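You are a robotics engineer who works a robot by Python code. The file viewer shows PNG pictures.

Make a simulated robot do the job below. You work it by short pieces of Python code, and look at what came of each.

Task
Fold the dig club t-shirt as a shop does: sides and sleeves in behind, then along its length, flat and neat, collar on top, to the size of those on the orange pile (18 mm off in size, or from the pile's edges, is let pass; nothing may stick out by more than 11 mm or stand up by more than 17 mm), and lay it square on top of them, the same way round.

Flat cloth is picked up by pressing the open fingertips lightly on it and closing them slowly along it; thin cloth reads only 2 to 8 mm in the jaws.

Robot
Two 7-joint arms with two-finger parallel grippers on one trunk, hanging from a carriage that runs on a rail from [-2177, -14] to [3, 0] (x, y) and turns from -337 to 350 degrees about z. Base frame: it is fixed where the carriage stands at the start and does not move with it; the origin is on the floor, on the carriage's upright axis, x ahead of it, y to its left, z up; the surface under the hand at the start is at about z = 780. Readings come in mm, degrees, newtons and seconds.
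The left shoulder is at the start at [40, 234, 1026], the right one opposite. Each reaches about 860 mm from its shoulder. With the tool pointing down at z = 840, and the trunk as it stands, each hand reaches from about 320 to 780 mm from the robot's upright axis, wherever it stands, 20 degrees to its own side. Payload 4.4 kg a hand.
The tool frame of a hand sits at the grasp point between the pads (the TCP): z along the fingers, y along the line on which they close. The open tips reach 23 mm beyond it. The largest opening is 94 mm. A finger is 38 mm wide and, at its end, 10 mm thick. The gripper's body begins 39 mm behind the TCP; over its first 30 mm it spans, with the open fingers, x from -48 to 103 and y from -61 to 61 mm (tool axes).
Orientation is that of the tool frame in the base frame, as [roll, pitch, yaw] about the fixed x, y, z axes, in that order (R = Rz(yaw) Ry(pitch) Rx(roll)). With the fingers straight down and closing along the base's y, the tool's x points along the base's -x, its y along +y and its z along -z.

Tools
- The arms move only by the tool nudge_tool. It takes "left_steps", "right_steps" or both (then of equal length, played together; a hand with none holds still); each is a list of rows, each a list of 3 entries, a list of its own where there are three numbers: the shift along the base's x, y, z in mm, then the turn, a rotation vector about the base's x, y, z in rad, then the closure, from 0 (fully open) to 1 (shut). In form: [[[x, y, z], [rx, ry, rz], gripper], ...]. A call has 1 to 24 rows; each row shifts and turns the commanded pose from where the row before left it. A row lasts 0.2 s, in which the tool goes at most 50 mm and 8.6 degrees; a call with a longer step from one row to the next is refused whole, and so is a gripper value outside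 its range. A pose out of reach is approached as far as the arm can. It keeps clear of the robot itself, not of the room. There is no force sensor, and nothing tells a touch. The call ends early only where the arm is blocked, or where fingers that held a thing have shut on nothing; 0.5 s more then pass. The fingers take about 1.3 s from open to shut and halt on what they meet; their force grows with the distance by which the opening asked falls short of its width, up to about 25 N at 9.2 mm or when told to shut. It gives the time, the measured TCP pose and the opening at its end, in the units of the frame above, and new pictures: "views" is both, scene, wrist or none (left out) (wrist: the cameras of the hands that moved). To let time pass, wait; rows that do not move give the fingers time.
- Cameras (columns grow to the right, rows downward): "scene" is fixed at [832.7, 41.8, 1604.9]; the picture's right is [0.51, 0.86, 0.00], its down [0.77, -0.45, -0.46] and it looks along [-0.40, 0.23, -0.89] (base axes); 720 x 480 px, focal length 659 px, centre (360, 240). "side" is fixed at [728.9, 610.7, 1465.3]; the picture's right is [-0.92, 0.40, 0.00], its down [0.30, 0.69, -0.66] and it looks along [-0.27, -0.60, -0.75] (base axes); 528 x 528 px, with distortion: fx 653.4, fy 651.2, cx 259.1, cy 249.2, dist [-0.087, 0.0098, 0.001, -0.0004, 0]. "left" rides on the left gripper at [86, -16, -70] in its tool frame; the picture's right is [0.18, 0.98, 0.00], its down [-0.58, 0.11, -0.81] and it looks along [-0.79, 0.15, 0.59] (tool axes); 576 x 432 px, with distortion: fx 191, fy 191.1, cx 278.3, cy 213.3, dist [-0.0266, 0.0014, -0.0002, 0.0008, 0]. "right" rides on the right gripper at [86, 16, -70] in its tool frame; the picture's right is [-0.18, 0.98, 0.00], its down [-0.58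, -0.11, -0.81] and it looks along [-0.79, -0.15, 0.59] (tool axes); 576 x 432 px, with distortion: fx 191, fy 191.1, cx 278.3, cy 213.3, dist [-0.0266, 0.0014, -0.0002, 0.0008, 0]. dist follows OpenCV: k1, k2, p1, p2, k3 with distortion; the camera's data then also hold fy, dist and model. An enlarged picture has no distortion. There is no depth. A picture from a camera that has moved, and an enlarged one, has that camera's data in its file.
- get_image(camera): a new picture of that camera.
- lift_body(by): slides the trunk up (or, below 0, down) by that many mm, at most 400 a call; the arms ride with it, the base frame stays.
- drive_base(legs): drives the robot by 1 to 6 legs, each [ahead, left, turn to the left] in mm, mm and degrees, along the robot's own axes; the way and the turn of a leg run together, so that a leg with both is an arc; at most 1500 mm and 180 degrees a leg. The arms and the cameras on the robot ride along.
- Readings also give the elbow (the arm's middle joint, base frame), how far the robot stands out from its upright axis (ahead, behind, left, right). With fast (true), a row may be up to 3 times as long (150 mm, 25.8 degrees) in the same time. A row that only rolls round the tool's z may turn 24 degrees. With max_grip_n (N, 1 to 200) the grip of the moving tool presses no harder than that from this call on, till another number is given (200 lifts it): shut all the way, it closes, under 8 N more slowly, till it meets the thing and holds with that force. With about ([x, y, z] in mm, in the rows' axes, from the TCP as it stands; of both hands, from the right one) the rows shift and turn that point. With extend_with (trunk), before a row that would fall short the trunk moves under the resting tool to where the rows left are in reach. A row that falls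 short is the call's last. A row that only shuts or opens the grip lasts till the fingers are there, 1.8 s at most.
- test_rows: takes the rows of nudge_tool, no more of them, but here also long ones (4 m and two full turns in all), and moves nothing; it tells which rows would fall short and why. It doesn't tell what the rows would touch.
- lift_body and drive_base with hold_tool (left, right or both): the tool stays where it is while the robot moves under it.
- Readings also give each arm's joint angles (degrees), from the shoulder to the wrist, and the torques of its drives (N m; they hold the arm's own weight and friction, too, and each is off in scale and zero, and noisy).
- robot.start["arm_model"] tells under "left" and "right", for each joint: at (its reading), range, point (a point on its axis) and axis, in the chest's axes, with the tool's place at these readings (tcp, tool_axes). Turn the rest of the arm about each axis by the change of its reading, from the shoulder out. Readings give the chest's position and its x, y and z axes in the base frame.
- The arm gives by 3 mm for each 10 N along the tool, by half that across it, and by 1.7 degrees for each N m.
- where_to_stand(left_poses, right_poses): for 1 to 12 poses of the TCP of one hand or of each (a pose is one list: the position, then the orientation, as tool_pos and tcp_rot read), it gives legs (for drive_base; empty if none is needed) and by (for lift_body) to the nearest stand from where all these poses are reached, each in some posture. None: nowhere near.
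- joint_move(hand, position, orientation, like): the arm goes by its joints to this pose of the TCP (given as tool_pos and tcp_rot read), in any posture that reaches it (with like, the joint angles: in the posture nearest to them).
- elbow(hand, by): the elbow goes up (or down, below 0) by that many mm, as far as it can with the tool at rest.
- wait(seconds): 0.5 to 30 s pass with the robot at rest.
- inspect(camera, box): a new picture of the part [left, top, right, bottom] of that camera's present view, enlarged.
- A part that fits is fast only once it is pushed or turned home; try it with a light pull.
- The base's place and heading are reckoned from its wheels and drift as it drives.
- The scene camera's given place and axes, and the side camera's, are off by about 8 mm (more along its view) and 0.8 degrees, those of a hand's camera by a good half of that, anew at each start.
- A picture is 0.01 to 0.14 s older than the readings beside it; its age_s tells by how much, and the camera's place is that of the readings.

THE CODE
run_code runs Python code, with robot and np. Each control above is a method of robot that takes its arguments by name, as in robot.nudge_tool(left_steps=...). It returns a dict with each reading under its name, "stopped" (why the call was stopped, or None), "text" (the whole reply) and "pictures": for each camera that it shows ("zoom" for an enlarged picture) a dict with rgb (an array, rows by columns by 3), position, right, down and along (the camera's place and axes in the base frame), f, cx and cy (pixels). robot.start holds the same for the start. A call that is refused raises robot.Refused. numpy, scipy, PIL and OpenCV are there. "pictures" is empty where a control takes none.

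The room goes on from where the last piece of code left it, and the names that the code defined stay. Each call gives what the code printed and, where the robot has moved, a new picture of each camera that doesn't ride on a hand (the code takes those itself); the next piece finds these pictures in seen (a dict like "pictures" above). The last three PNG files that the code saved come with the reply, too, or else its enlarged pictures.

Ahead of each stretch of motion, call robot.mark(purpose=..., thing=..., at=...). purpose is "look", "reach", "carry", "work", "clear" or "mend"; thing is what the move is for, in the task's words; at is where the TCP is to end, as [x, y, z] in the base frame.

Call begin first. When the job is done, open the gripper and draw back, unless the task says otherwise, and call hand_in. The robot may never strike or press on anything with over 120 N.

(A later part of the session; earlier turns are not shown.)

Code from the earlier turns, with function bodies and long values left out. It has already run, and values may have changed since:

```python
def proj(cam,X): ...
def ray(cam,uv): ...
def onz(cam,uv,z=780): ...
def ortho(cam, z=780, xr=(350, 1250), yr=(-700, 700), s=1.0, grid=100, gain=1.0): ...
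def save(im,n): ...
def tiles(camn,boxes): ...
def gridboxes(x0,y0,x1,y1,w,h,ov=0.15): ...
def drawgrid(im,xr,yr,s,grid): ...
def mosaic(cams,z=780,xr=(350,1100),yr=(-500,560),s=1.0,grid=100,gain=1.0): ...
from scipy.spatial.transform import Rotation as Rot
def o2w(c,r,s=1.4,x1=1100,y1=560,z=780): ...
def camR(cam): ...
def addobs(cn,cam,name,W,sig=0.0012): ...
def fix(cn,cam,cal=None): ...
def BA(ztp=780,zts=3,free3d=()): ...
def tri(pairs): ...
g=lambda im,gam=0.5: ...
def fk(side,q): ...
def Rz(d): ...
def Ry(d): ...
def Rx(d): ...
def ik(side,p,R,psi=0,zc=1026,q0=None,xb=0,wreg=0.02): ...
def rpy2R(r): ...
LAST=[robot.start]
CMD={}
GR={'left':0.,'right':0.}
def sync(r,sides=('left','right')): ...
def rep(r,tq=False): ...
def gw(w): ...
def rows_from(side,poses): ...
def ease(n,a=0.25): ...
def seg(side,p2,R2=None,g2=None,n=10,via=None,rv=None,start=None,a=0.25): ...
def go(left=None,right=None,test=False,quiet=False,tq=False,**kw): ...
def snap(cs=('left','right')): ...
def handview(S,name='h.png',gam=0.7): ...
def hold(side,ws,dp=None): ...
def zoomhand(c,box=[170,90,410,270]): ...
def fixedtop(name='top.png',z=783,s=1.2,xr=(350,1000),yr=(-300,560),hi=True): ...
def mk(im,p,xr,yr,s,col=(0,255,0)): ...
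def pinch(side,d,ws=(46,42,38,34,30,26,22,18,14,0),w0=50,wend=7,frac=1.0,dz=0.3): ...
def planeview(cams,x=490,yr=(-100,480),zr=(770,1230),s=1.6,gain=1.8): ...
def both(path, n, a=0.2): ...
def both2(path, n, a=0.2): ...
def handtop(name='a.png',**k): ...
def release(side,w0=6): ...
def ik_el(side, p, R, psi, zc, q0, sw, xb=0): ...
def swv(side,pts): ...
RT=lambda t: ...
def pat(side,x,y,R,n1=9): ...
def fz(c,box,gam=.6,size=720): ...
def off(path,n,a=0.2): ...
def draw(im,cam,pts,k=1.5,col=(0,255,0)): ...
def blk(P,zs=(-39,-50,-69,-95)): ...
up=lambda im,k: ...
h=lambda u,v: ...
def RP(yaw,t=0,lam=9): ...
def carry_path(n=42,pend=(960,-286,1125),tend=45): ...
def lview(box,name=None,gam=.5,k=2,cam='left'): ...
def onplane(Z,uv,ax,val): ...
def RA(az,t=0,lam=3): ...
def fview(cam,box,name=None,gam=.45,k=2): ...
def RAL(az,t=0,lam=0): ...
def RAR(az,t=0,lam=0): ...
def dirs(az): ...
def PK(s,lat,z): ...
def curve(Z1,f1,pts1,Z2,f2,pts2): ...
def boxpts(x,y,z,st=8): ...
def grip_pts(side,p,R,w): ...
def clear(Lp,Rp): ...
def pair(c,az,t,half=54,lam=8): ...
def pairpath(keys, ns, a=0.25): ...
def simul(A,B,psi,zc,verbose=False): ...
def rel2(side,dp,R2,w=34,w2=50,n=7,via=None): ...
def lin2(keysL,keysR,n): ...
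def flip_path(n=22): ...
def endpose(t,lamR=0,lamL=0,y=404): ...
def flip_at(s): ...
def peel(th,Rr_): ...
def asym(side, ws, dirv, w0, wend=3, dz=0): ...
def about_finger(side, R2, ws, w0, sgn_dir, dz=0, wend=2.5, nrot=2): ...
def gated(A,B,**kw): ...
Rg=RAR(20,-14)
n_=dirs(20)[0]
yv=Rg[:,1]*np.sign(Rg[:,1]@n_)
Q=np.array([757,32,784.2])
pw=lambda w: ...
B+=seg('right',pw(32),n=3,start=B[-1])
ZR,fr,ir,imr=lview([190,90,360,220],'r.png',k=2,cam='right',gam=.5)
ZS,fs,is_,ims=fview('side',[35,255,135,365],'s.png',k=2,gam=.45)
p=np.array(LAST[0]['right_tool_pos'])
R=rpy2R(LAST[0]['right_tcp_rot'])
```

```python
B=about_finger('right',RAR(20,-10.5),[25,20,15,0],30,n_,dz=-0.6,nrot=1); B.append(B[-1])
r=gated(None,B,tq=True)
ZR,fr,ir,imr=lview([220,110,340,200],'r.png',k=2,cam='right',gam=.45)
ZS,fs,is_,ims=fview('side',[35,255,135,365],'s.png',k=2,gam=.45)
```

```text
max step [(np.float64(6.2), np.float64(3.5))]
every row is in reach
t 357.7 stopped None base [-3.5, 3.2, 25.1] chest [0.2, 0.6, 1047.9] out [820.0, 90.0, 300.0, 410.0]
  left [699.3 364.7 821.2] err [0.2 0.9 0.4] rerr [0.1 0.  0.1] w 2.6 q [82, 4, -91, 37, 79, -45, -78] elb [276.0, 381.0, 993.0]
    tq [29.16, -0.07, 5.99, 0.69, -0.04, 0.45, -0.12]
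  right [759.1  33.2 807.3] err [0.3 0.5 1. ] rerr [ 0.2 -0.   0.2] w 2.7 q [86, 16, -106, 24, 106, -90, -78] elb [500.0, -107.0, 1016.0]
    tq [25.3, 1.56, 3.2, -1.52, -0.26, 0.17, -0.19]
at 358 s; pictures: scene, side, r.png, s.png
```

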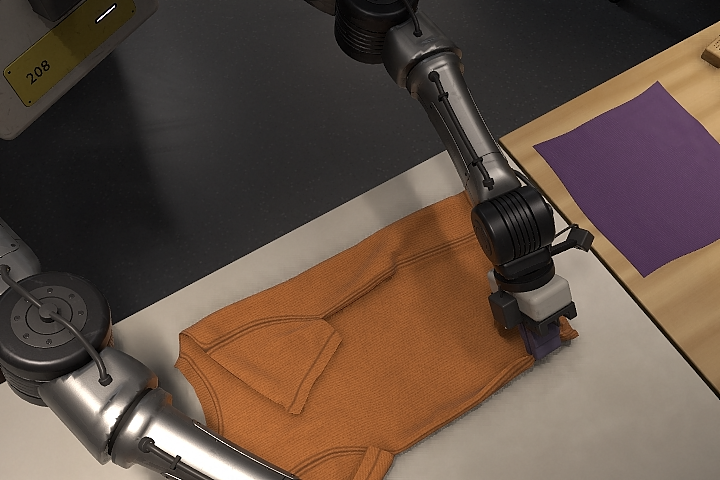

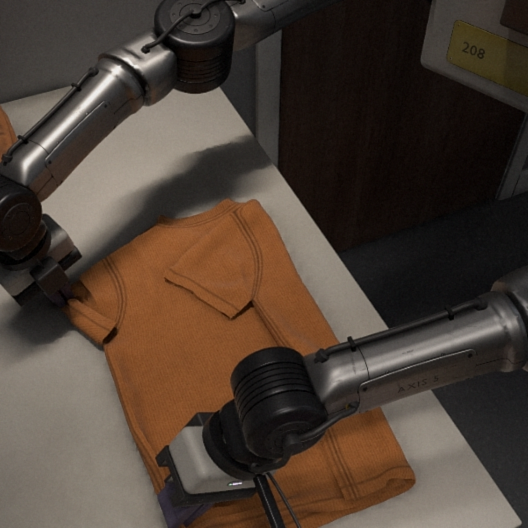

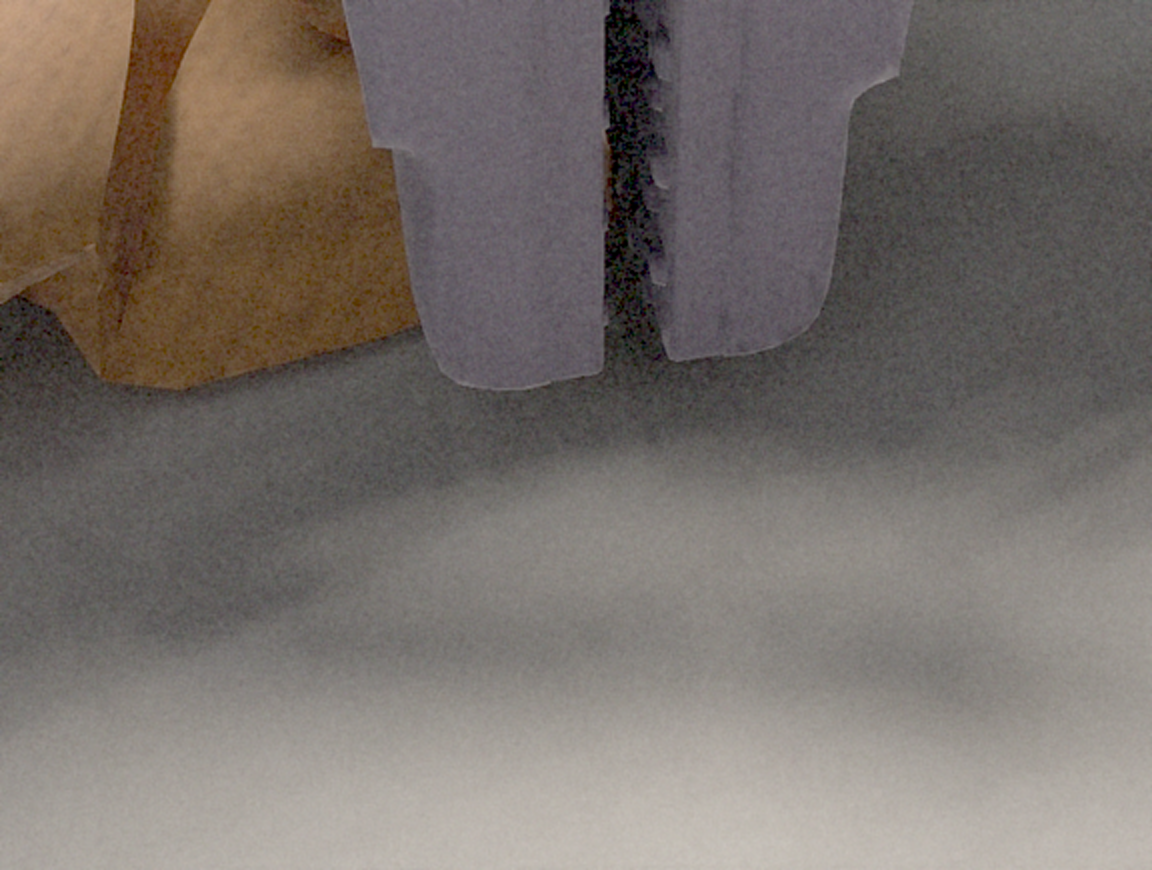

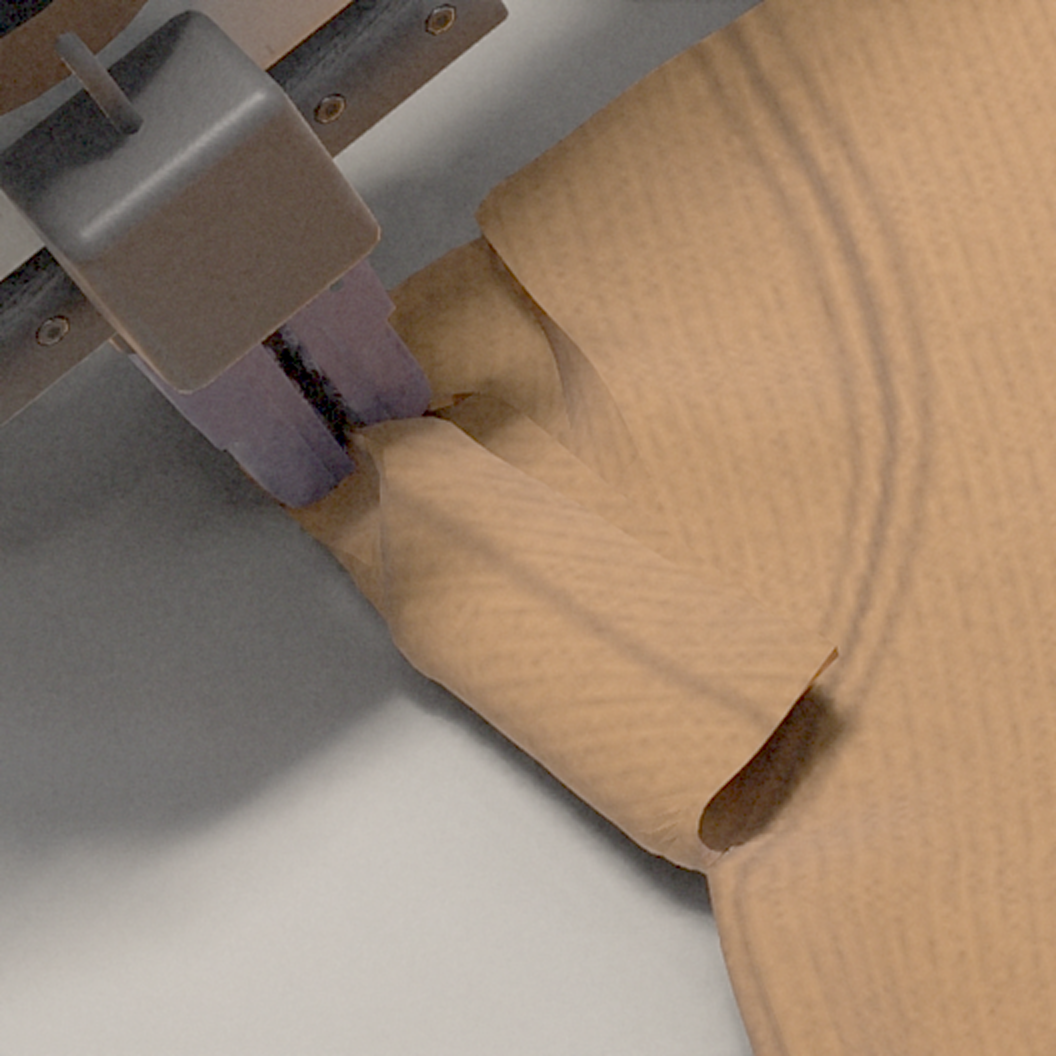

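```python
def tippath(side,pts,Rs,n,a=.25):
    # smooth path of the fingertips through pts, orientation slerped through Rs
    from scipy.spatial.transform import Slerp
    p,R=CMD[side]; pts=np.vstack([p+R[:,2]*23,np.array(pts,float)]); Rs=[R]+list(Rs)
    d=np.r_[0,np.cumsum(np.linalg.norm(np.diff(pts,axis=0),axis=1))]; d/=d[-1]
    from scipy.interpolate import CubicSpline
    cs=CubicSpline(d,pts,bc_type='natural' if len(pts)>2 else 'not-a-knot'); sl=Slerp(d,Rot.from_matrix(Rs)); out=[]
    for s in np.clip(ease(n,a),0,1):
        Ri=sl(s).as_matrix(); out.append((cs(s)-Ri[:,2]*23,Ri,GR[side]))
    return out
B=tippath('right',[[763,44,855],[722,54,922],[648,57,948]],[RAR(10,-5),RAR(-3,0),RAR(-12,8)],14)
A=tippath('left',[[701,364,836],[658,364,858]],[RAL(0,36),RAL(0,34)],14)
robot.mark(purpose='work',thing='far side and sleeve of the dig club t-shirt',at=[483,62,812])
r=gated(A,B)
ZR,fr,ir,imr=lview([60,0,500,300],'r.png',k=2,cam='right',gam=.55)
ZL,fl,il,iml=lview([120,0,540,300],'l.png',k=2,cam='left',gam=.55)
```

```text
max step [(np.float64(7.7), np.float64(0.4)), (np.float64(21.0), np.float64(3.5))]
every row is in reach
t 361.1 stopped None base [-3.5, 3.2, 25.1] chest [0.0, 0.2, 1047.6] out [770.0, 90.0, 380.0, 500.0]
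  left [644.5 364.3 877.5] err [-0.6  0.3  0.4] rerr [-0.1 -0.   0.2] w 2.6 q [88, 16, -92, 62, 75, -55, -64] elb [239.0, 451.0, 1033.0]
  right [644.3  58.3 970.7] err [-0.6  0.6 -0.1] rerr [-0.1  0.   0. ] w 2.6 q [111, 35, -109, 86, 100, -84, -5] elb [494.0, -237.0, 1153.0]
at 362 s; pictures: scene, side, r.png, l.png
```

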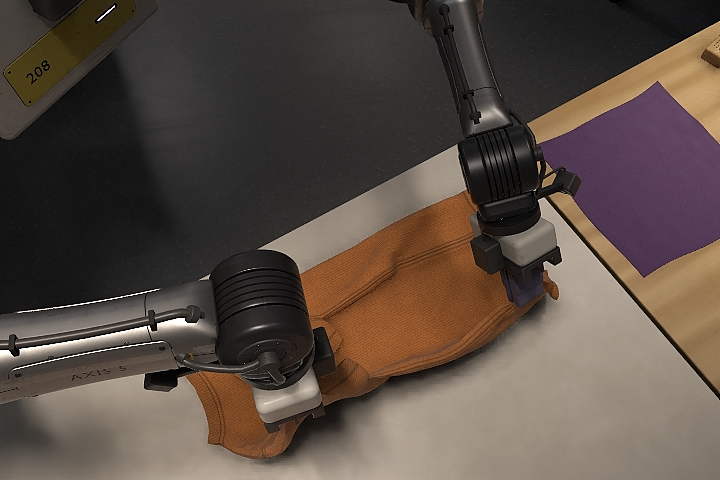

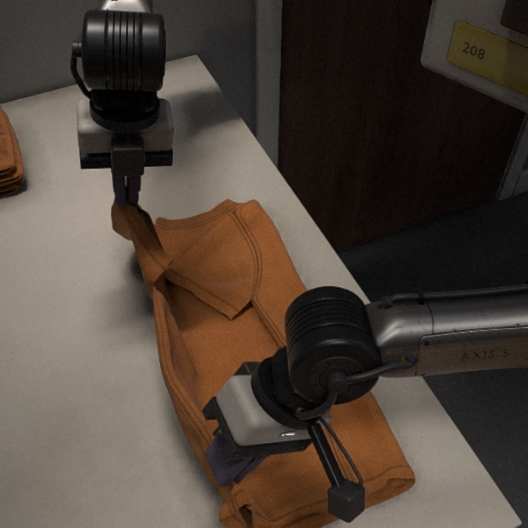

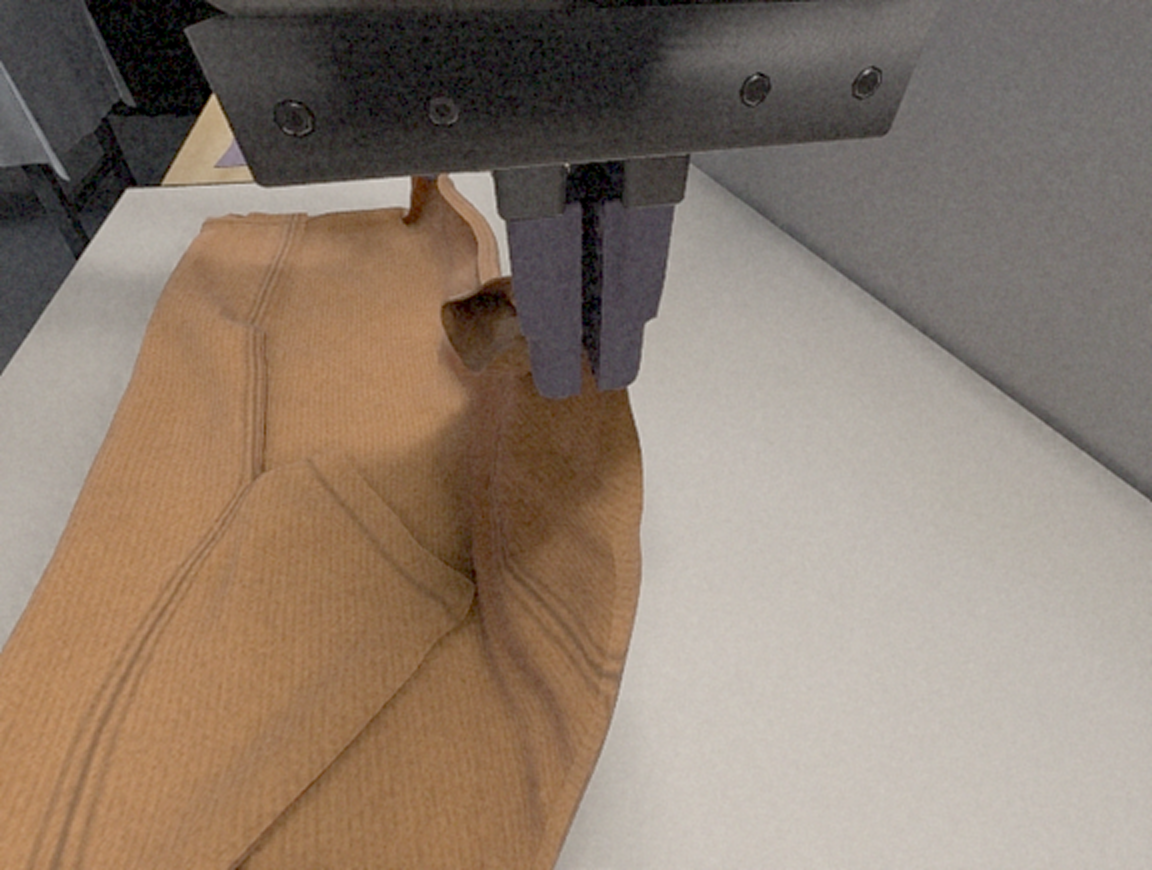

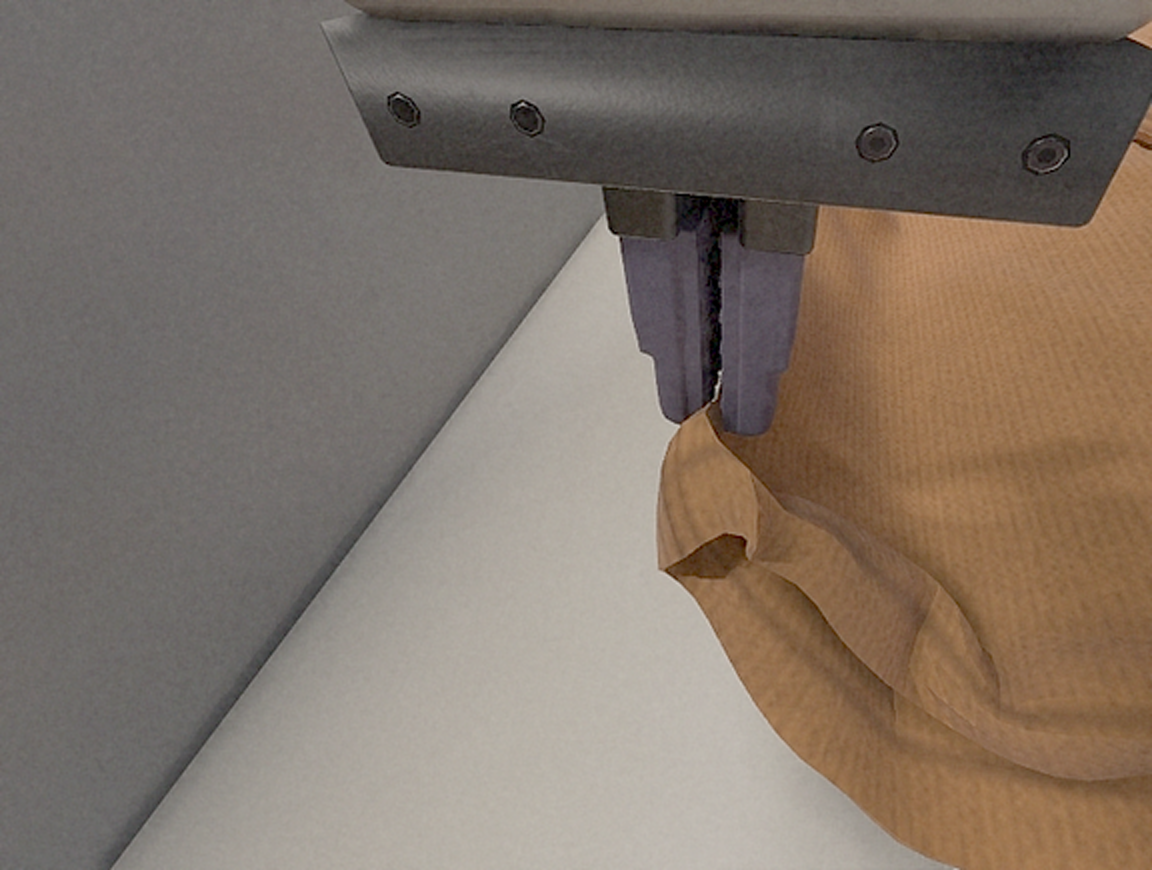

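```python
ZS,fs,is_,ims=fview('side',[180,380,430,528],'s.png',k=3,gam=.5)
ZS2,fs2,is2,ims2=fview('side',[90,180,250,340],'a.png',k=2,gam=.5)
ZL,fl,il,iml=lview([20,0,330,200],'l.png',k=2,cam='left',gam=.55)
```

```text
at 362 s; pictures: s.png, a.png, l.png
```

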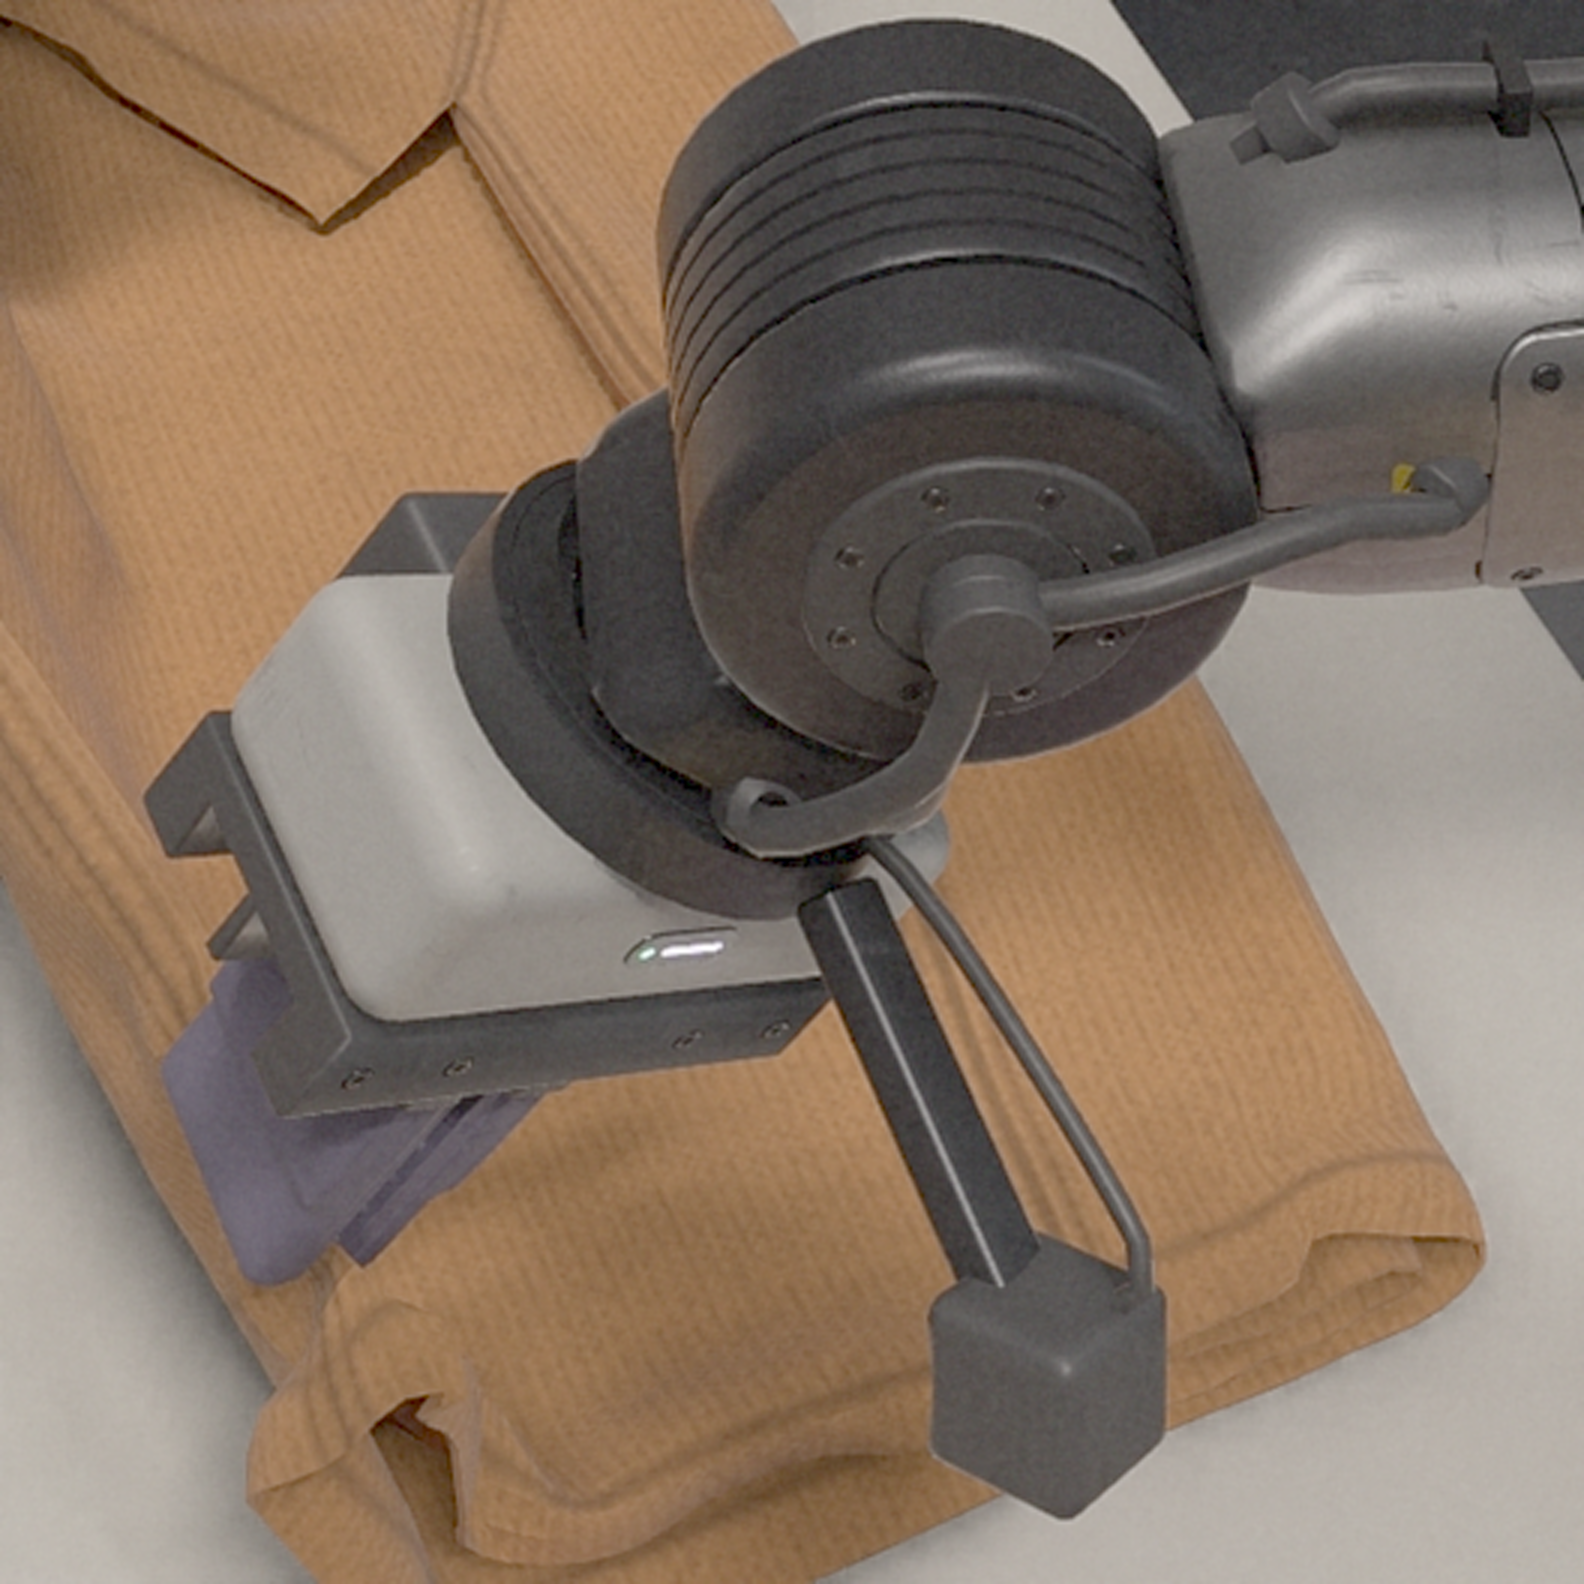

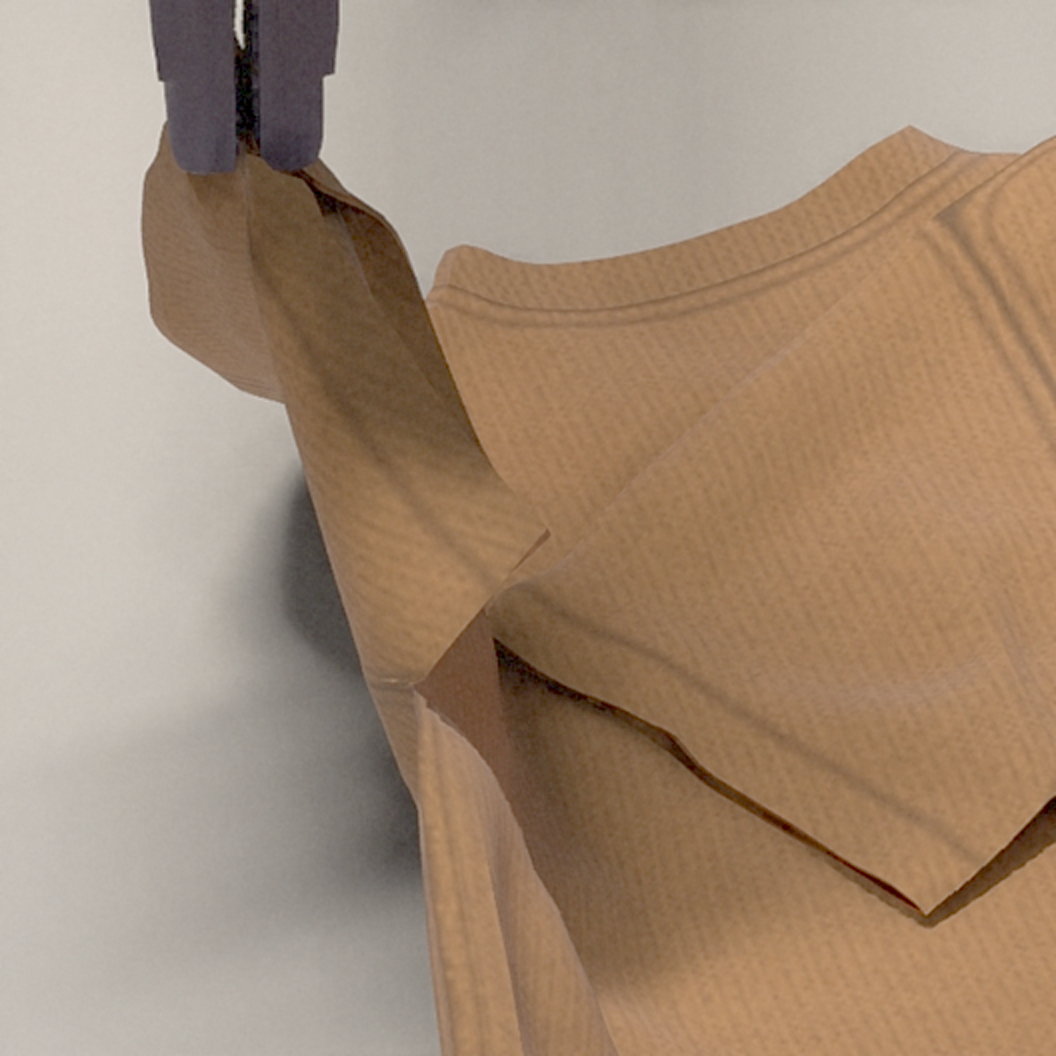

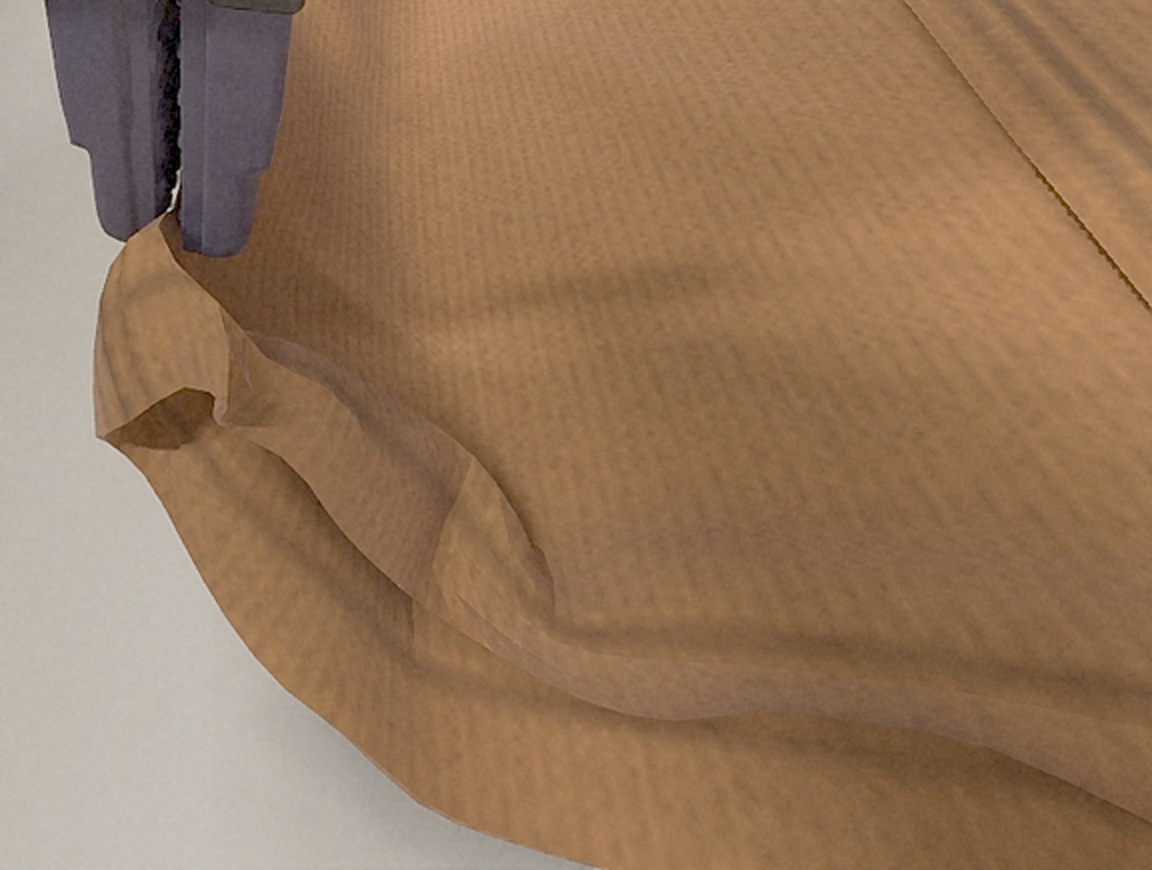

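```python
B=tippath('right',[[590,58,934],[544,58,903],[511,58,856],[499,58,828]],[RAR(-16,16),RAR(-19,24),RAR(-20,30),RAR(-20,32)],13)
A=tippath('left',[[624,364,839],[608,364,814]],[RAL(0,34),RAL(0,34)],13)
r=gated(A,B)
fixedtop('top.png',z=790,s=1.4,xr=(380,900),yr=(-100,500))
ZS2,fs2,is2,ims2=fview('side',[120,180,340,400],'a.png',k=2,gam=.5)
ZR,fr,ir,imr=lview([0,0,500,300],'r.png',k=2,cam='right',gam=.55)
```

```text
max step [(np.float64(6.6), np.float64(0.0)), (np.float64(20.2), np.float64(2.9))]
every row is in reach
t 364.8 stopped None base [-3.5, 3.2, 25.1] chest [-0.1, 0.2, 1047.3] out [720.0, 90.0, 430.0, 450.0]
  left [594.7 364.  833. ] err [-0.4  0.  -0.1] rerr [-0.1 -0.   0.2] w 2.6 q [86, 24, -96, 77, 68, -52, -53] elb [206.0, 489.0, 1017.0]
  right [486.9  62.  846.8] err [-0.6 -0.2 -0.7] rerr [-0.1  0.1  0.2] w 2.6 q [108, 26, -122, 122, 70, -86, 51] elb [500.0, -182.0, 1139.0]
at 365 s; pictures: scene, side, top.png, a.png, r.png
```

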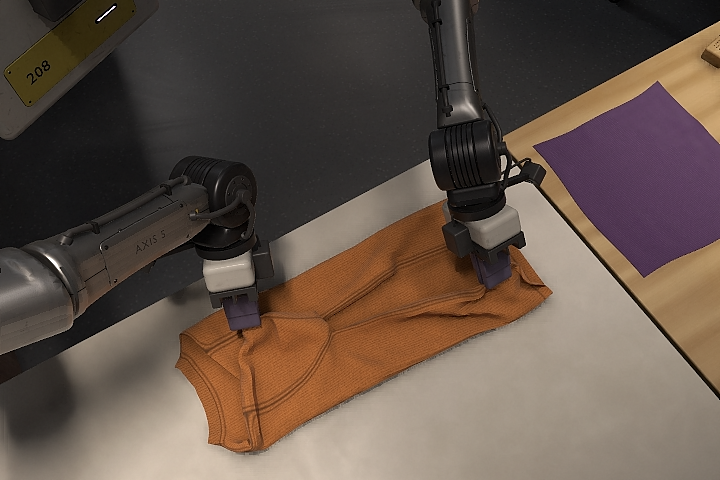

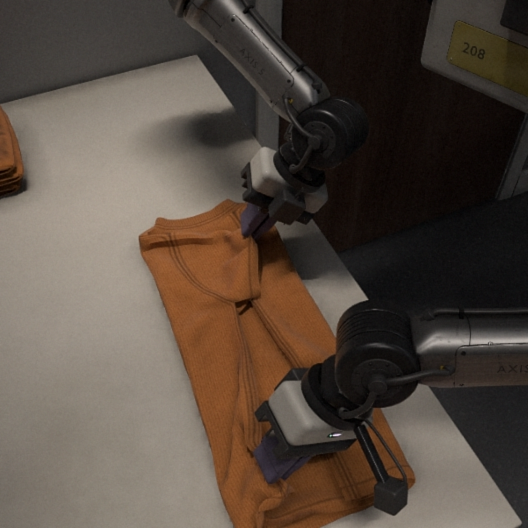

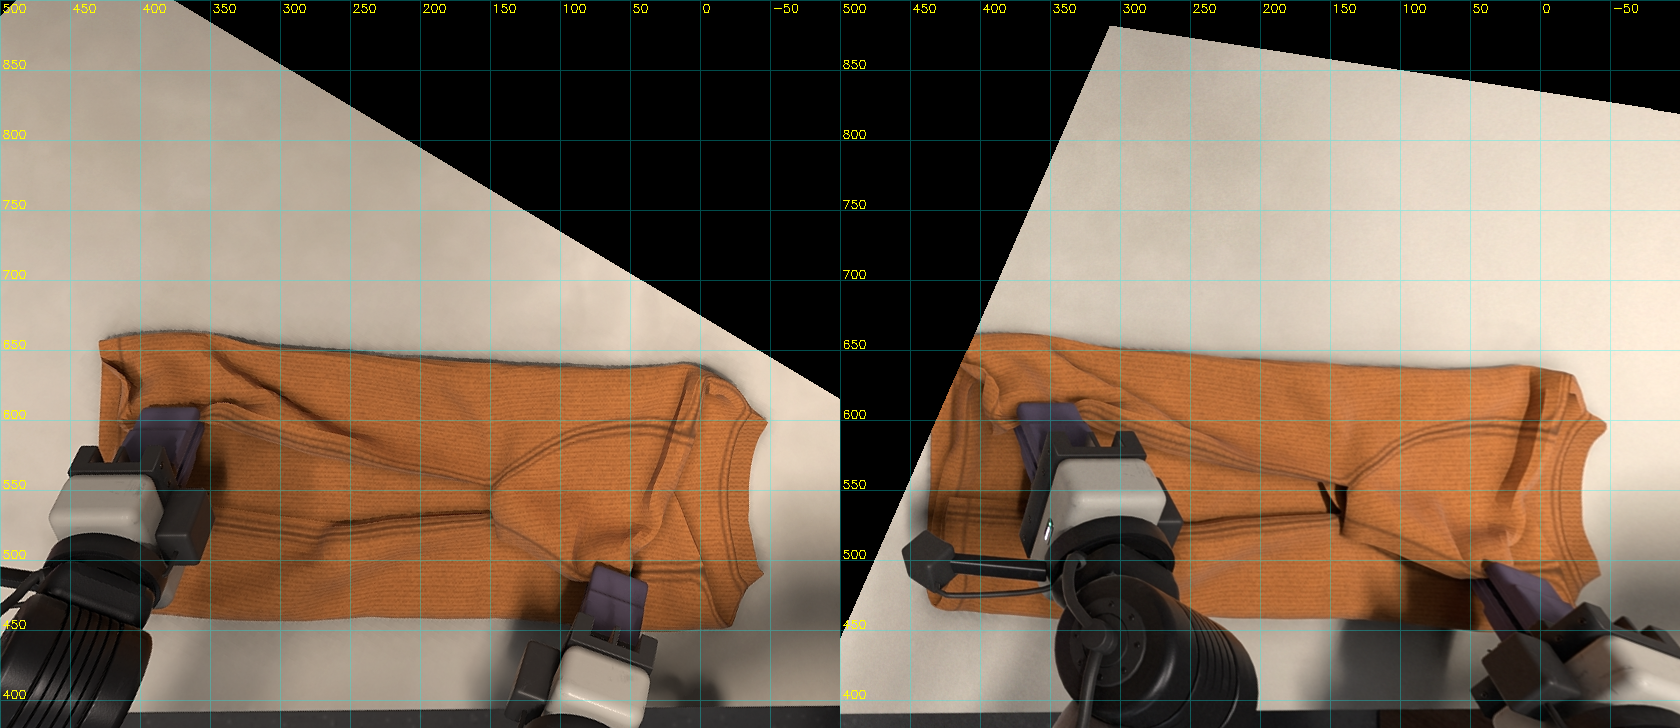

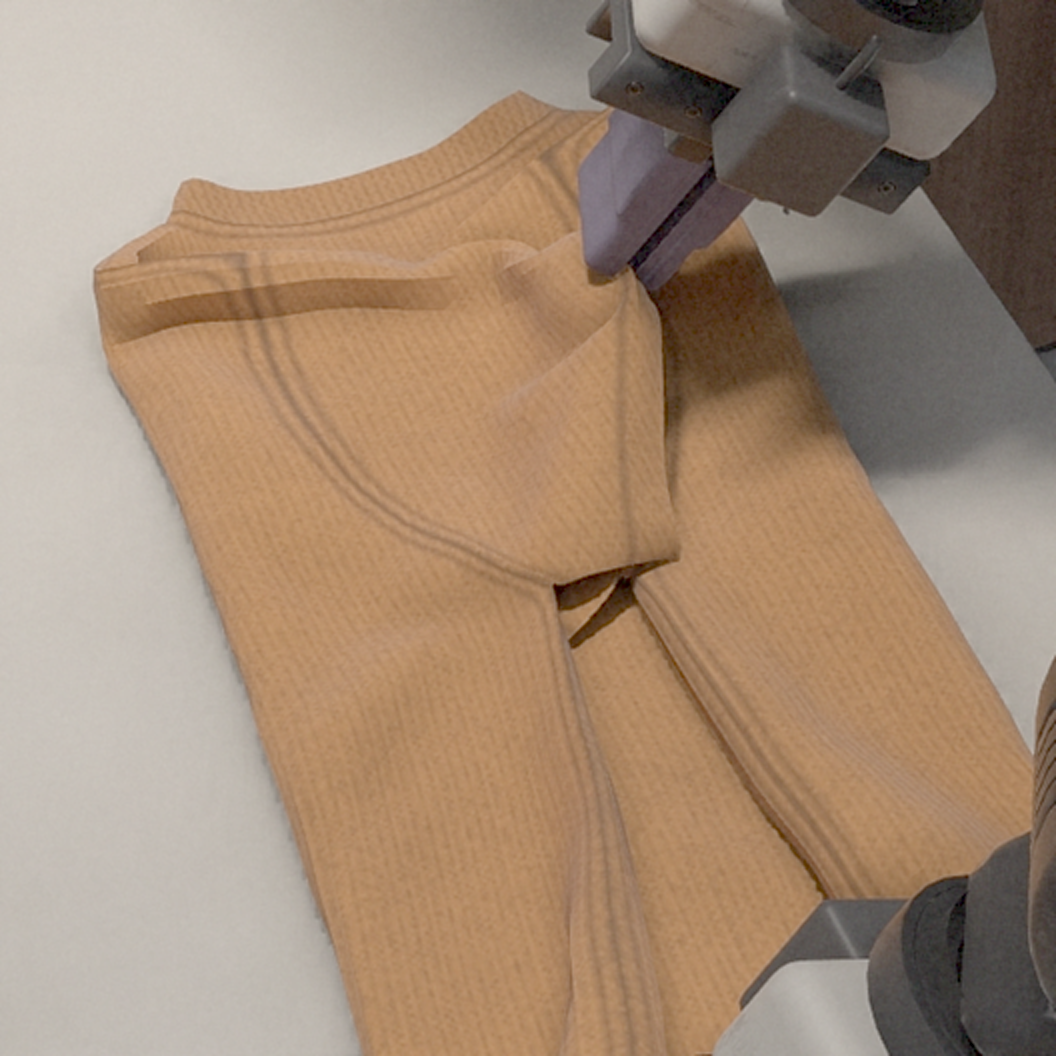

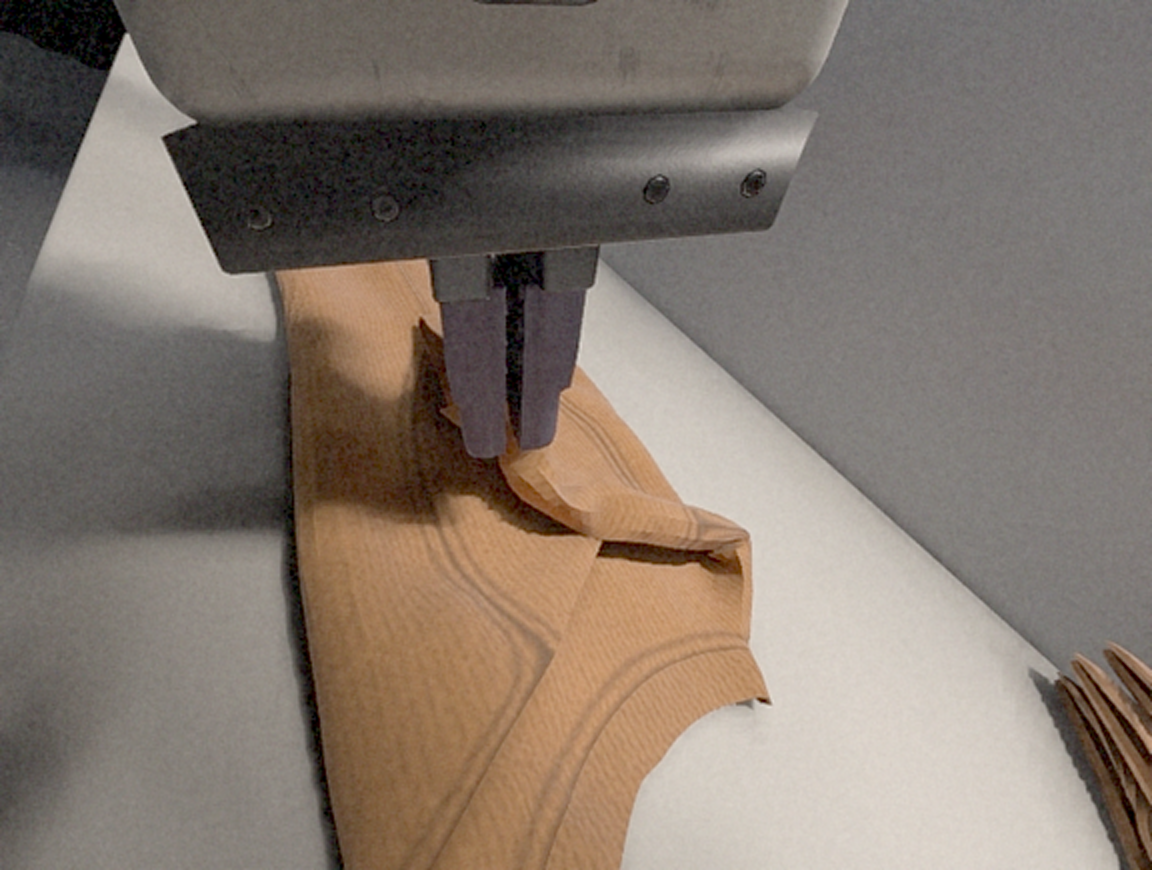

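```python
B=tippath('right',[[528,67,866],[549,71,876],[530,71,850],[511,70,818],[507,69,803]],[RAR(-21,28),RAR(-22,26),RAR(-23,30),RAR(-24,34),RAR(-24,35)],15,a=.2)
A=tippath('left',[[607,364,806],[603,364,793]],[RAL(0,35),RAL(0,35)],15)
r=gated(A,B)
fixedtop('top.png',z=790,s=1.4,xr=(380,900),yr=(-100,500))
ZS2,fs2,is2,ims2=fview('side',[120,180,340,400],'a.png',k=2,gam=.5)
ZL,fl,il,iml=lview([0,0,460,260],'l.png',k=2,cam='left',gam=.55)
```

```text
max step [(np.float64(1.8), np.float64(0.2)), (np.float64(16.6), np.float64(1.6))]
every row is in reach
t 368.2 stopped None base [-3.5, 3.2, 25.1] chest [0.1, -0.2, 1048.3] out [720.0, 90.0, 440.0, 430.0]
  left [589.4 363.5 811.3] err [-0.4 -0.5 -0.5] rerr [-0.2 -0.1  0.2] w 2.6 q [83, 24, -97, 78, 65, -50, -51] elb [202.0, 492.0, 1004.0]
  right [494.9  74.5 821.7] err [-0.   0.1 -0.1] rerr [-0.1  0.2 -0.1] w 2.6 q [105, 22, -124, 117, 69, -87, 56] elb [501.0, -152.0, 1123.0]
at 368 s; pictures: scene, side, top.png, a.png, l.png
```

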